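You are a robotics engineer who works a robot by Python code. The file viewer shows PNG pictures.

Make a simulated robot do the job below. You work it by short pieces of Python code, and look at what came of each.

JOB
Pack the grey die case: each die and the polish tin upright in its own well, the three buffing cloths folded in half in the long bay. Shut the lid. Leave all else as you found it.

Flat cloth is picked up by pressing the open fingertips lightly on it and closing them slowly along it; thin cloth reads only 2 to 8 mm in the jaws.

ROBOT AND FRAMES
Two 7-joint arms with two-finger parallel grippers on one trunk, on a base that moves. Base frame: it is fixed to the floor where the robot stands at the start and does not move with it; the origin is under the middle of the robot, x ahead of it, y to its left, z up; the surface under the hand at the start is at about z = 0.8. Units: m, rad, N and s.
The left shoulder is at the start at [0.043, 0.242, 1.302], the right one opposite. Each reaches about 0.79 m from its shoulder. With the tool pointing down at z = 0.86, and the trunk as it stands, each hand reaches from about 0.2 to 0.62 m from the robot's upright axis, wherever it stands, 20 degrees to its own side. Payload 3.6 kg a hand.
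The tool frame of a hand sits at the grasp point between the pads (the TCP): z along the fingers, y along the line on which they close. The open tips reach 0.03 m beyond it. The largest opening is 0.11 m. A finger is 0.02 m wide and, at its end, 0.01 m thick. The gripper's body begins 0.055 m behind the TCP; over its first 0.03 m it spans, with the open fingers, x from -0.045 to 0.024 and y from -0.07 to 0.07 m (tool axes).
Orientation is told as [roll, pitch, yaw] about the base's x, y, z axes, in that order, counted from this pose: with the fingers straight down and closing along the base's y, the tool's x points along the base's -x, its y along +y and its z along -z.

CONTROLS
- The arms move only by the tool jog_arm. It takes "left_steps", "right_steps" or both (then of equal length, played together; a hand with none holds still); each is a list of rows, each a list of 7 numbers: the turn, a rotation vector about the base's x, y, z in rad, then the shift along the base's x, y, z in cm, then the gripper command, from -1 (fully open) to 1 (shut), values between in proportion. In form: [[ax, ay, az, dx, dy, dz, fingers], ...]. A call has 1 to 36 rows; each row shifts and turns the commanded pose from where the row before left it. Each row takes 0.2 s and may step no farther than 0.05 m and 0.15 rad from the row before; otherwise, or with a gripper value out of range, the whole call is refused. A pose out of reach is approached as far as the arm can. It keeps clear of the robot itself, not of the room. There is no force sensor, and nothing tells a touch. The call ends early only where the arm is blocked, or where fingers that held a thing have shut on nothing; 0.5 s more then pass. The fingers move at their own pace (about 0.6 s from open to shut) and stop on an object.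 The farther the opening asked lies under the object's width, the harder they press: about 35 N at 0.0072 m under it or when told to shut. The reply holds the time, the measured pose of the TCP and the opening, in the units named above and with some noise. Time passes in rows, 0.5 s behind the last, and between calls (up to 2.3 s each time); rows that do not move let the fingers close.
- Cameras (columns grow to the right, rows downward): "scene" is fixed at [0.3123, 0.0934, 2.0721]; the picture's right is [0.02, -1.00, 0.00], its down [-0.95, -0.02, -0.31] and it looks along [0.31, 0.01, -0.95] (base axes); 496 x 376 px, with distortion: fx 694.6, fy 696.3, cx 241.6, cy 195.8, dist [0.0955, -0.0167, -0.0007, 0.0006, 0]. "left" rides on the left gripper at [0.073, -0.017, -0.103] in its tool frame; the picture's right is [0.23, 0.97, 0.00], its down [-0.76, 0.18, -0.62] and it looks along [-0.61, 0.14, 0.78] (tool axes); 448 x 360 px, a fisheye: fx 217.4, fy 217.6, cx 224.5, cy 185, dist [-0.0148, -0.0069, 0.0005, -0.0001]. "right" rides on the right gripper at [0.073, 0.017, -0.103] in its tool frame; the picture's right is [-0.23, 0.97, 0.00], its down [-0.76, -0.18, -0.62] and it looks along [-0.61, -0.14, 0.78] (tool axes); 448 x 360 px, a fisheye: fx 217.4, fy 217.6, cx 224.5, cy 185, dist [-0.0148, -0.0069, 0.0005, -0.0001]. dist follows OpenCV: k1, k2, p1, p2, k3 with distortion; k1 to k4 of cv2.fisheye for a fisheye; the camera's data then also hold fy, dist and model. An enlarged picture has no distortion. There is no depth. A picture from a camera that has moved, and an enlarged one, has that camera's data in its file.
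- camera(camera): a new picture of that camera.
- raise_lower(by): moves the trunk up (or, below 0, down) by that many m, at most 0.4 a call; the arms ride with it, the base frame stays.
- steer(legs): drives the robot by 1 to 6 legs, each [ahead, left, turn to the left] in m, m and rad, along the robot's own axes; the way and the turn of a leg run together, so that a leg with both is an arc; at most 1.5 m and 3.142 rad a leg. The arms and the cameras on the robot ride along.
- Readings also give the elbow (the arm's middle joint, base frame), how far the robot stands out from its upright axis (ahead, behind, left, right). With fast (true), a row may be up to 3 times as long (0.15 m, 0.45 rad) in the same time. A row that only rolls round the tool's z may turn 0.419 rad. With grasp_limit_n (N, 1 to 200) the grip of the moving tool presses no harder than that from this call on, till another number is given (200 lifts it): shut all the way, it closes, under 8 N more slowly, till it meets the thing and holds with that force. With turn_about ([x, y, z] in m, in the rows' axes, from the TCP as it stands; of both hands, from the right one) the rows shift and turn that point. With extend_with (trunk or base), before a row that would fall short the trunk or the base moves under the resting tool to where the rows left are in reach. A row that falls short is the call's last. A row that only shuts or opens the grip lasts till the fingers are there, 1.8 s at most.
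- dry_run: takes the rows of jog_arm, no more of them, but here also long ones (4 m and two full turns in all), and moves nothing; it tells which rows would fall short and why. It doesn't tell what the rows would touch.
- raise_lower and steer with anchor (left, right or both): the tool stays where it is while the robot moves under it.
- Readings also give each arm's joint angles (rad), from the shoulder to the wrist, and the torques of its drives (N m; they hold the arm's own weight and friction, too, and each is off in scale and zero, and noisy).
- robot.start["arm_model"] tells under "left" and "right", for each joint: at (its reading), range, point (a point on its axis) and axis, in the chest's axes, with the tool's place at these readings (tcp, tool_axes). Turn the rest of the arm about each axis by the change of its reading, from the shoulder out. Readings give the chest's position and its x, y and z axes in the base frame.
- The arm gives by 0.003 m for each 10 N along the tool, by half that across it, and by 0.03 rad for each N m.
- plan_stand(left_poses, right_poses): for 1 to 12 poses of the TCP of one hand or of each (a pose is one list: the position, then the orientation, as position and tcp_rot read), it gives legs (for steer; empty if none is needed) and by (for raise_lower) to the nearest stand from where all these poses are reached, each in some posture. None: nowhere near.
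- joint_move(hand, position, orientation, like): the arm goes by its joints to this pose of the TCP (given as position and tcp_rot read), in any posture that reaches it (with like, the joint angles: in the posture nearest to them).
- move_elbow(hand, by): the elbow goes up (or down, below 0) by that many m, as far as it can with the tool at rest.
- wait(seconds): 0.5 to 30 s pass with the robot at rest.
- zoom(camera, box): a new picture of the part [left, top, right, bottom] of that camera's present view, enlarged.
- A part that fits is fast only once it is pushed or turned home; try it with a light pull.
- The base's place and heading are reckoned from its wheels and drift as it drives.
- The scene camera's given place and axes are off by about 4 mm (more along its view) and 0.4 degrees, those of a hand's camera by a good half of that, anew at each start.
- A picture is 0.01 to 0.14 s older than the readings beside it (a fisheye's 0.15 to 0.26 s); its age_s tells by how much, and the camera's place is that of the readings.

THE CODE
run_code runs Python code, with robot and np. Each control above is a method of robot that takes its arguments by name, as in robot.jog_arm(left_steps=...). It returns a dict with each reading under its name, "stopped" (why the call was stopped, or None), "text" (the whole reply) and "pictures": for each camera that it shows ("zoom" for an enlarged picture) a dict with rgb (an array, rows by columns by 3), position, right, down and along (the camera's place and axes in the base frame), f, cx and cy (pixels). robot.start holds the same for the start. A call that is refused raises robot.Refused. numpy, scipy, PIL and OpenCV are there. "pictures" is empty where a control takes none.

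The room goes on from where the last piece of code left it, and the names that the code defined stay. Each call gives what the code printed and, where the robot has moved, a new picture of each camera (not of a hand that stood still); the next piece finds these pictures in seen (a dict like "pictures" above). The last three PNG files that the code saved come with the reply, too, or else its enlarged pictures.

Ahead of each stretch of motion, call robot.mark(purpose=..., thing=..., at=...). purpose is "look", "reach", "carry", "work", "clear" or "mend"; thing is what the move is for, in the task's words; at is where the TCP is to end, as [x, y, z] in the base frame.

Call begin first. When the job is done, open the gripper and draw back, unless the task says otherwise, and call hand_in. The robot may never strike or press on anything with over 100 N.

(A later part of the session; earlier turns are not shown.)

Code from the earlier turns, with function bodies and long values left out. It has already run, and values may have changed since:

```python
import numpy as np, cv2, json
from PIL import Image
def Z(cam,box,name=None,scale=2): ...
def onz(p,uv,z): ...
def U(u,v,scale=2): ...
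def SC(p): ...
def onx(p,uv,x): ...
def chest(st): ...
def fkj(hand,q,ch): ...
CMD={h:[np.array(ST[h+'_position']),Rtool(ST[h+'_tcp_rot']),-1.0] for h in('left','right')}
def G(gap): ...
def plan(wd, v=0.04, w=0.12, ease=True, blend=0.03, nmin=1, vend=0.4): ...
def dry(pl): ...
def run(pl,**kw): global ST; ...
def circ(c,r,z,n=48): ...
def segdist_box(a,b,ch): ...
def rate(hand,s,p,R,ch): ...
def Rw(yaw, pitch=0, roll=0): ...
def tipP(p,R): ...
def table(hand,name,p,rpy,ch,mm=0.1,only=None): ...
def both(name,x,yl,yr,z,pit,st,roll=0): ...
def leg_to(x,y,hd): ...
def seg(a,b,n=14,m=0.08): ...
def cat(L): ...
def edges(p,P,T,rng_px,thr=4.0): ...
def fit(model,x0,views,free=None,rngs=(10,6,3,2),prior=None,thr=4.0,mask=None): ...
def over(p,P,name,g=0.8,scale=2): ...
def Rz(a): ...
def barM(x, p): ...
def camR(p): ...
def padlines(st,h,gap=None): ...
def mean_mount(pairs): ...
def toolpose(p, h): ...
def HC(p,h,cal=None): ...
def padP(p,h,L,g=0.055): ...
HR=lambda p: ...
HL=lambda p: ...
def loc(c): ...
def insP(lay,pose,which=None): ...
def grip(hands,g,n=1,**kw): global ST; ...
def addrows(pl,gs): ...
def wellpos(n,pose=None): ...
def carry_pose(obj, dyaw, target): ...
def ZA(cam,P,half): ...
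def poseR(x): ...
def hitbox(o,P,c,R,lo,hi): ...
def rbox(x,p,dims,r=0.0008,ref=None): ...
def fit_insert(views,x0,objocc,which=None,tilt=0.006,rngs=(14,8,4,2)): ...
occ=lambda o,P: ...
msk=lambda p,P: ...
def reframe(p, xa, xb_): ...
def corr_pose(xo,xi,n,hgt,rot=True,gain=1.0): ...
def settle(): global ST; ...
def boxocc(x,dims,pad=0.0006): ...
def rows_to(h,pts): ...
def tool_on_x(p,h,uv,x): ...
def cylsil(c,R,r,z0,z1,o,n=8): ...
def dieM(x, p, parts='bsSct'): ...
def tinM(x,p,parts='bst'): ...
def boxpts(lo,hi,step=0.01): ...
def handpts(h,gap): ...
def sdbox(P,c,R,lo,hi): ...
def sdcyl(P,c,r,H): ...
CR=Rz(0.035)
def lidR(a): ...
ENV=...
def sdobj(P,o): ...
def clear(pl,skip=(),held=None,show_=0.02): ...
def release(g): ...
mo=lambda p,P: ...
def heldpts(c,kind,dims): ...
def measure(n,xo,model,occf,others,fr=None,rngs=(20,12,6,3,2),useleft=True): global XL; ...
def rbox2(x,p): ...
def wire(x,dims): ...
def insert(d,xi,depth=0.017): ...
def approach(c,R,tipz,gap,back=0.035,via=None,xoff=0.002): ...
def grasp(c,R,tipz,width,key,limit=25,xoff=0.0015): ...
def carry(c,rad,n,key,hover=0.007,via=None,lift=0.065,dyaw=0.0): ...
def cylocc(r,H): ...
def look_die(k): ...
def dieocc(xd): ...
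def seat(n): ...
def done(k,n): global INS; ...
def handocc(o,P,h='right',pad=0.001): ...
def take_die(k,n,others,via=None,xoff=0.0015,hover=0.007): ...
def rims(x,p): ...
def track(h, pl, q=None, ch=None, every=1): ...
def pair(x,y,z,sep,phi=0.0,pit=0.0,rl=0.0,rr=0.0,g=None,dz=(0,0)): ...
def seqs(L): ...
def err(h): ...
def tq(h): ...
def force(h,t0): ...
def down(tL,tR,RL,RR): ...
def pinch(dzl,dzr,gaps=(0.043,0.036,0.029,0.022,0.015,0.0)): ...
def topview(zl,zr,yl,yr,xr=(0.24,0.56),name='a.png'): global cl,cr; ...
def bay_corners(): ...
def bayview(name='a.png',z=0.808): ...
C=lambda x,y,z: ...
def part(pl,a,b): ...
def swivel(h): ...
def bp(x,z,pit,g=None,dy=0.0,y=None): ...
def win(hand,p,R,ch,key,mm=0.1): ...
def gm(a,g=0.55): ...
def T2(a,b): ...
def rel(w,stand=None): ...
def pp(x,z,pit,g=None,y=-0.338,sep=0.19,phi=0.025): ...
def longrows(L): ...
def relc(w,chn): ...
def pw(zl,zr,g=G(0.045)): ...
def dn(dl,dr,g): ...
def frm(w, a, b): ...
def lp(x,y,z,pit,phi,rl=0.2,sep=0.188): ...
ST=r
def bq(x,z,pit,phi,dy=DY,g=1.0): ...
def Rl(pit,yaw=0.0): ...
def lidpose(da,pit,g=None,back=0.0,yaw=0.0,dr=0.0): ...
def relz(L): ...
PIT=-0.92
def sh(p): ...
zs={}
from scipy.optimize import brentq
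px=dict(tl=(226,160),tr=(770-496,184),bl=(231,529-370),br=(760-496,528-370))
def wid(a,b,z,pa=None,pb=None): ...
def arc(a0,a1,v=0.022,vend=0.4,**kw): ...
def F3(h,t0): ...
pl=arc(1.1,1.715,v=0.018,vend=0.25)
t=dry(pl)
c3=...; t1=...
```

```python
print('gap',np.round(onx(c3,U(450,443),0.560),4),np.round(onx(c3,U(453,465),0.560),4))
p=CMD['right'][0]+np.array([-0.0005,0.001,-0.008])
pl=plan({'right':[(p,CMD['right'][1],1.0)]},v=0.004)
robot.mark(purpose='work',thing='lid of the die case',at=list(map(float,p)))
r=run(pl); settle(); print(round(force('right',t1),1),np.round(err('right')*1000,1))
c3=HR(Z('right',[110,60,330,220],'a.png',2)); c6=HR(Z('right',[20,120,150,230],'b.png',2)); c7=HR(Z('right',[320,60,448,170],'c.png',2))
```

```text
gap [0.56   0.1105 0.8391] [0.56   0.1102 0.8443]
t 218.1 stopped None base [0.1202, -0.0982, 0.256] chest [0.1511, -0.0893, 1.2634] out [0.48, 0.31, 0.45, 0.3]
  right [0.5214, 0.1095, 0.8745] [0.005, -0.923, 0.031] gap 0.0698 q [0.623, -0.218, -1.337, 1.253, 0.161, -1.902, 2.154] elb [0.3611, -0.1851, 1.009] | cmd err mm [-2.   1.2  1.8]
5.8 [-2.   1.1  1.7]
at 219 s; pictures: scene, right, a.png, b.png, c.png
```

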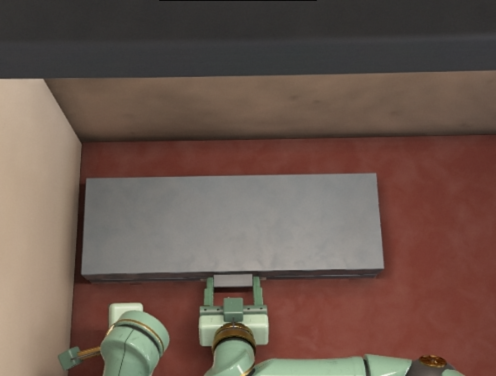

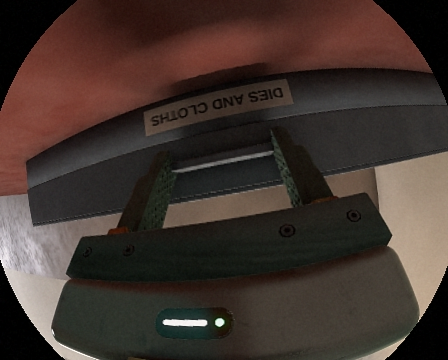

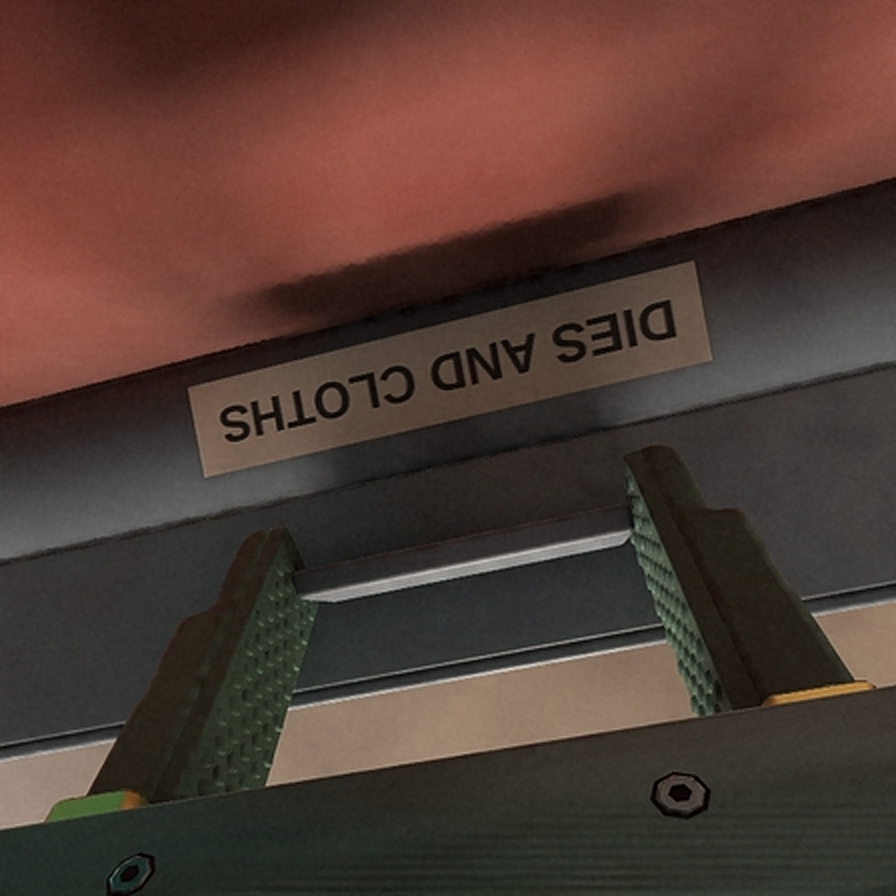

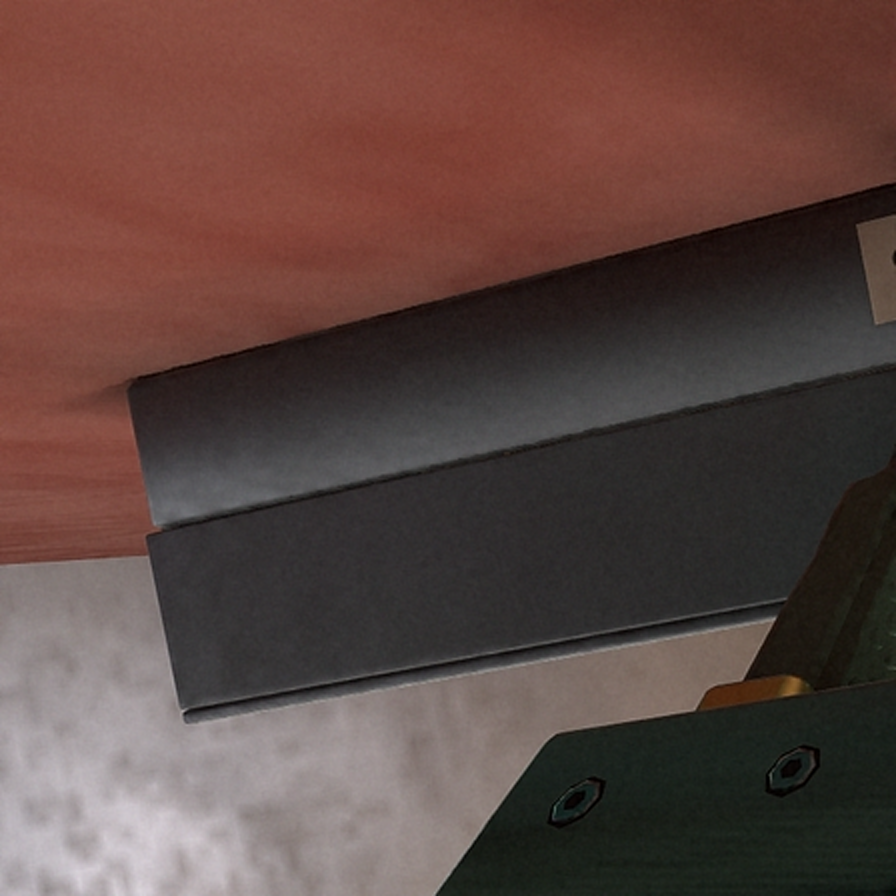

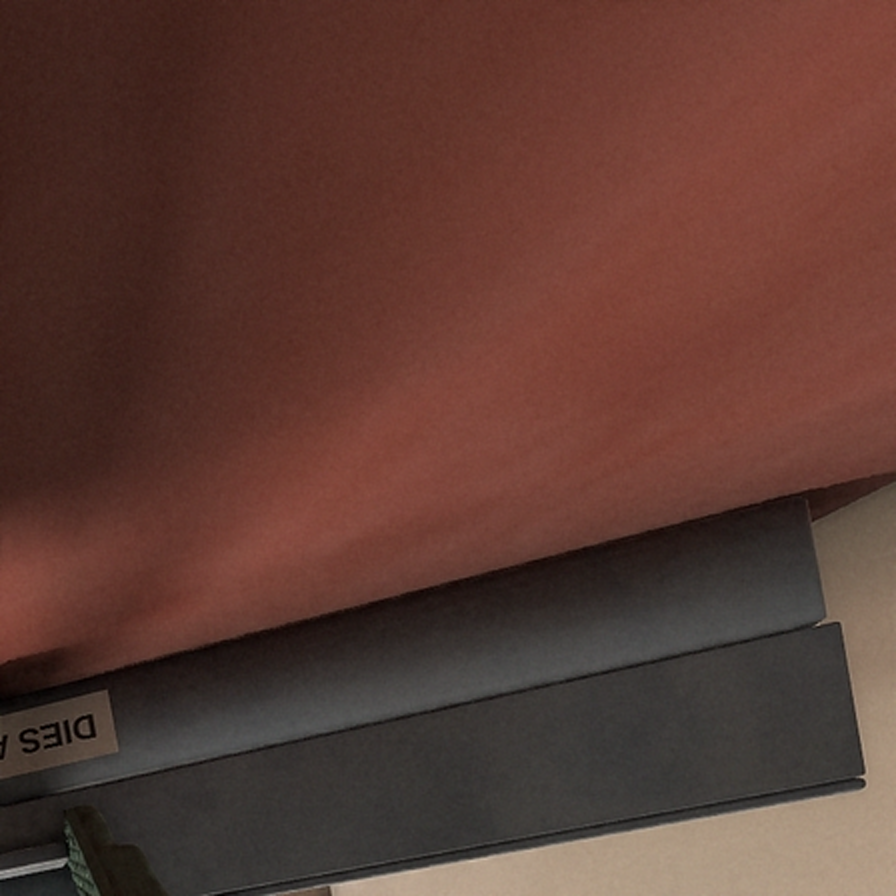

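```python
p=CMD['right'][0].copy(); R=CMD['right'][1]
g0=CMD['right'][2]; CMD['right'][2]=G(0.095)
R2=CR@Rw(0.1,-0.7,0.0)
pl=plan({'right':[(p-0.035*R[:,2],R,G(0.1)),(np.array([0.44,0.04,0.95]),R2,-1.0)]},v=0.03,w=0.1,blend=0.015)
t=dry(pl); print(len(pl['right']['rows']),t); CMD['right'][2]=g0
if 'every row' in t:
    robot.mark(purpose='clear',thing='lid of the die case',at=list(map(float,pl['right']['P'][-1])))
    grip('right',G(0.095),grasp_limit_n=200)
    r=run(pl); settle()
    c3=HR(Z('right',[30,40,430,230],'a.png',2)); s5=SC(Z('scene',[50,130,420,330],'b.png',2))
```

```text
7 every row is in reach
t 219.1 stopped None base [0.1202, -0.0982, 0.256] chest [0.152, -0.089, 1.2633] out [0.48, 0.31, 0.45, 0.3]
  right [0.5226, 0.1088, 0.8721] [-0.003, -0.923, 0.038] gap 0.0948 q [0.625, -0.22, -1.339, 1.244, 0.159, -1.899, 2.154] elb [0.3611, -0.1851, 1.009] | cmd err mm [-0.8  0.5 -0.6]
t 221.5 stopped None base [0.1202, -0.0982, 0.256] chest [0.1519, -0.0891, 1.2634] out [0.45, 0.31, 0.45, 0.3]
  right [0.4392, 0.0399, 0.9494] [-0.089, -0.7, 0.169] gap 0.1078 q [0.424, -0.117, -1.223, 1.885, 0.611, -2.609, 2.206] elb [0.3232, -0.2281, 0.9758] | cmd err mm [-0.8 -0.1 -0.6]
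at 222 s; pictures: scene, right, a.png, b.png
```

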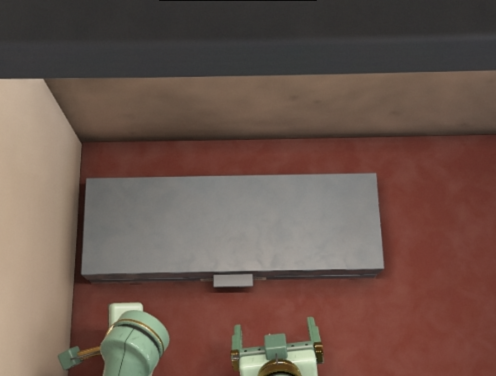

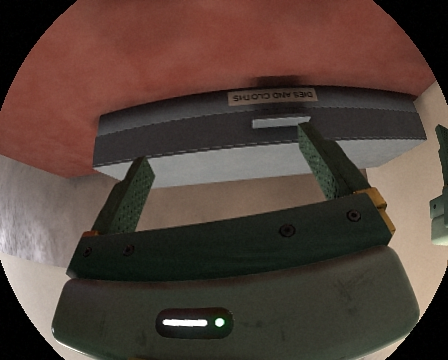

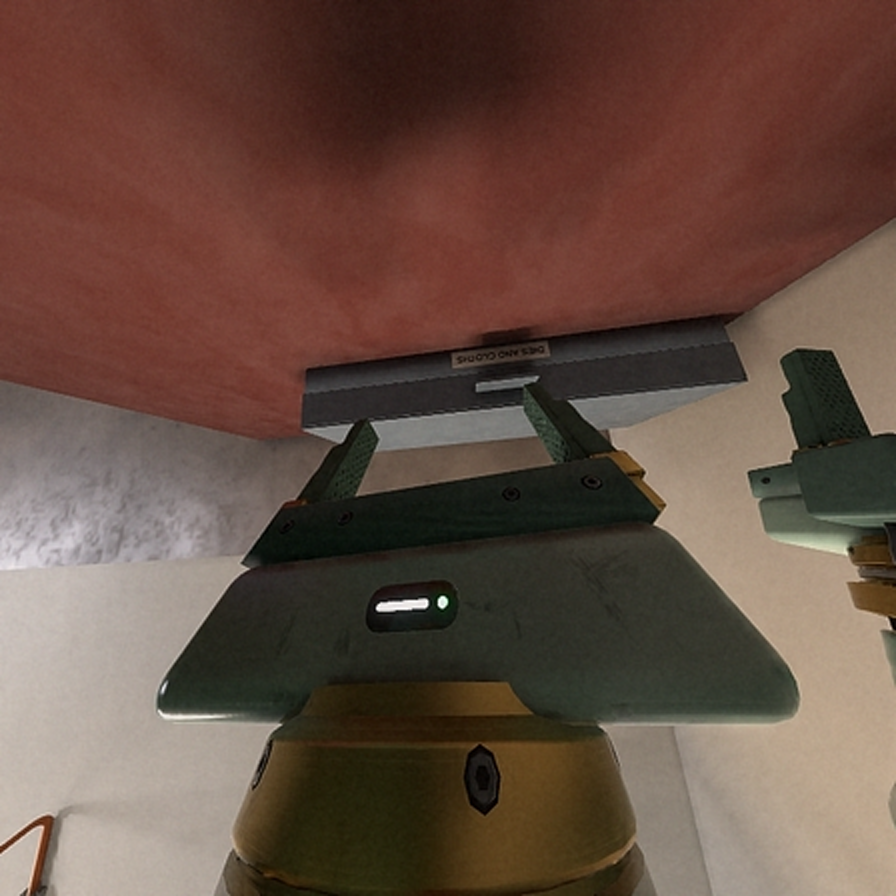

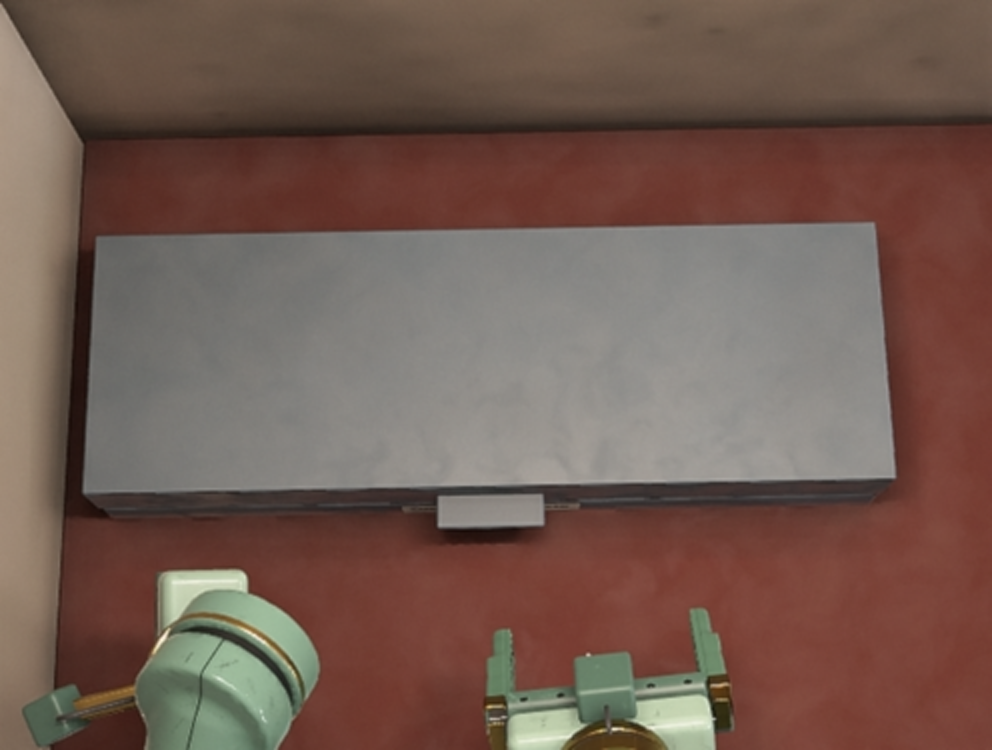

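```python
c3=Z('right',[190,70,330,150]); c4=Z('right',[85,90,200,180])
Image.fromarray(np.hstack([gm(c4['rgb'],0.65),gm(c3['rgb'],0.65)])).resize((1344,672)).save('a.png')
```

```text
at 222 s; pictures: a.png
```

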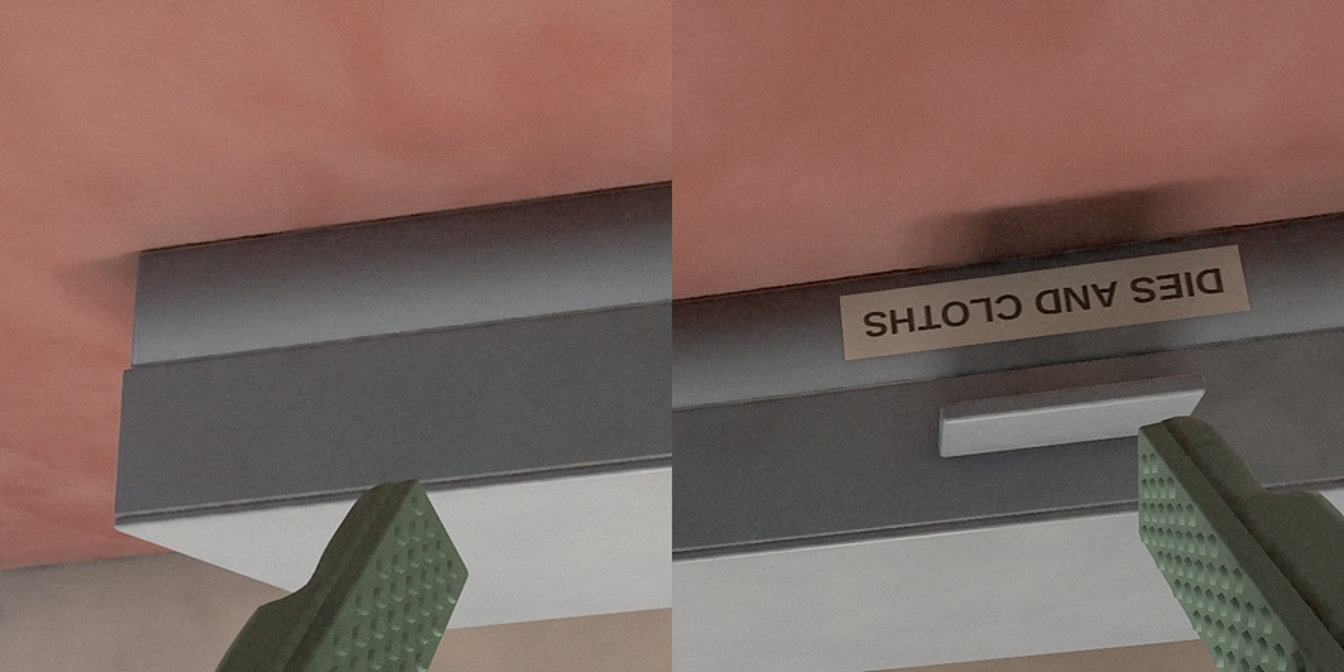

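Request:
hand_in()

```text
Handed in.
```

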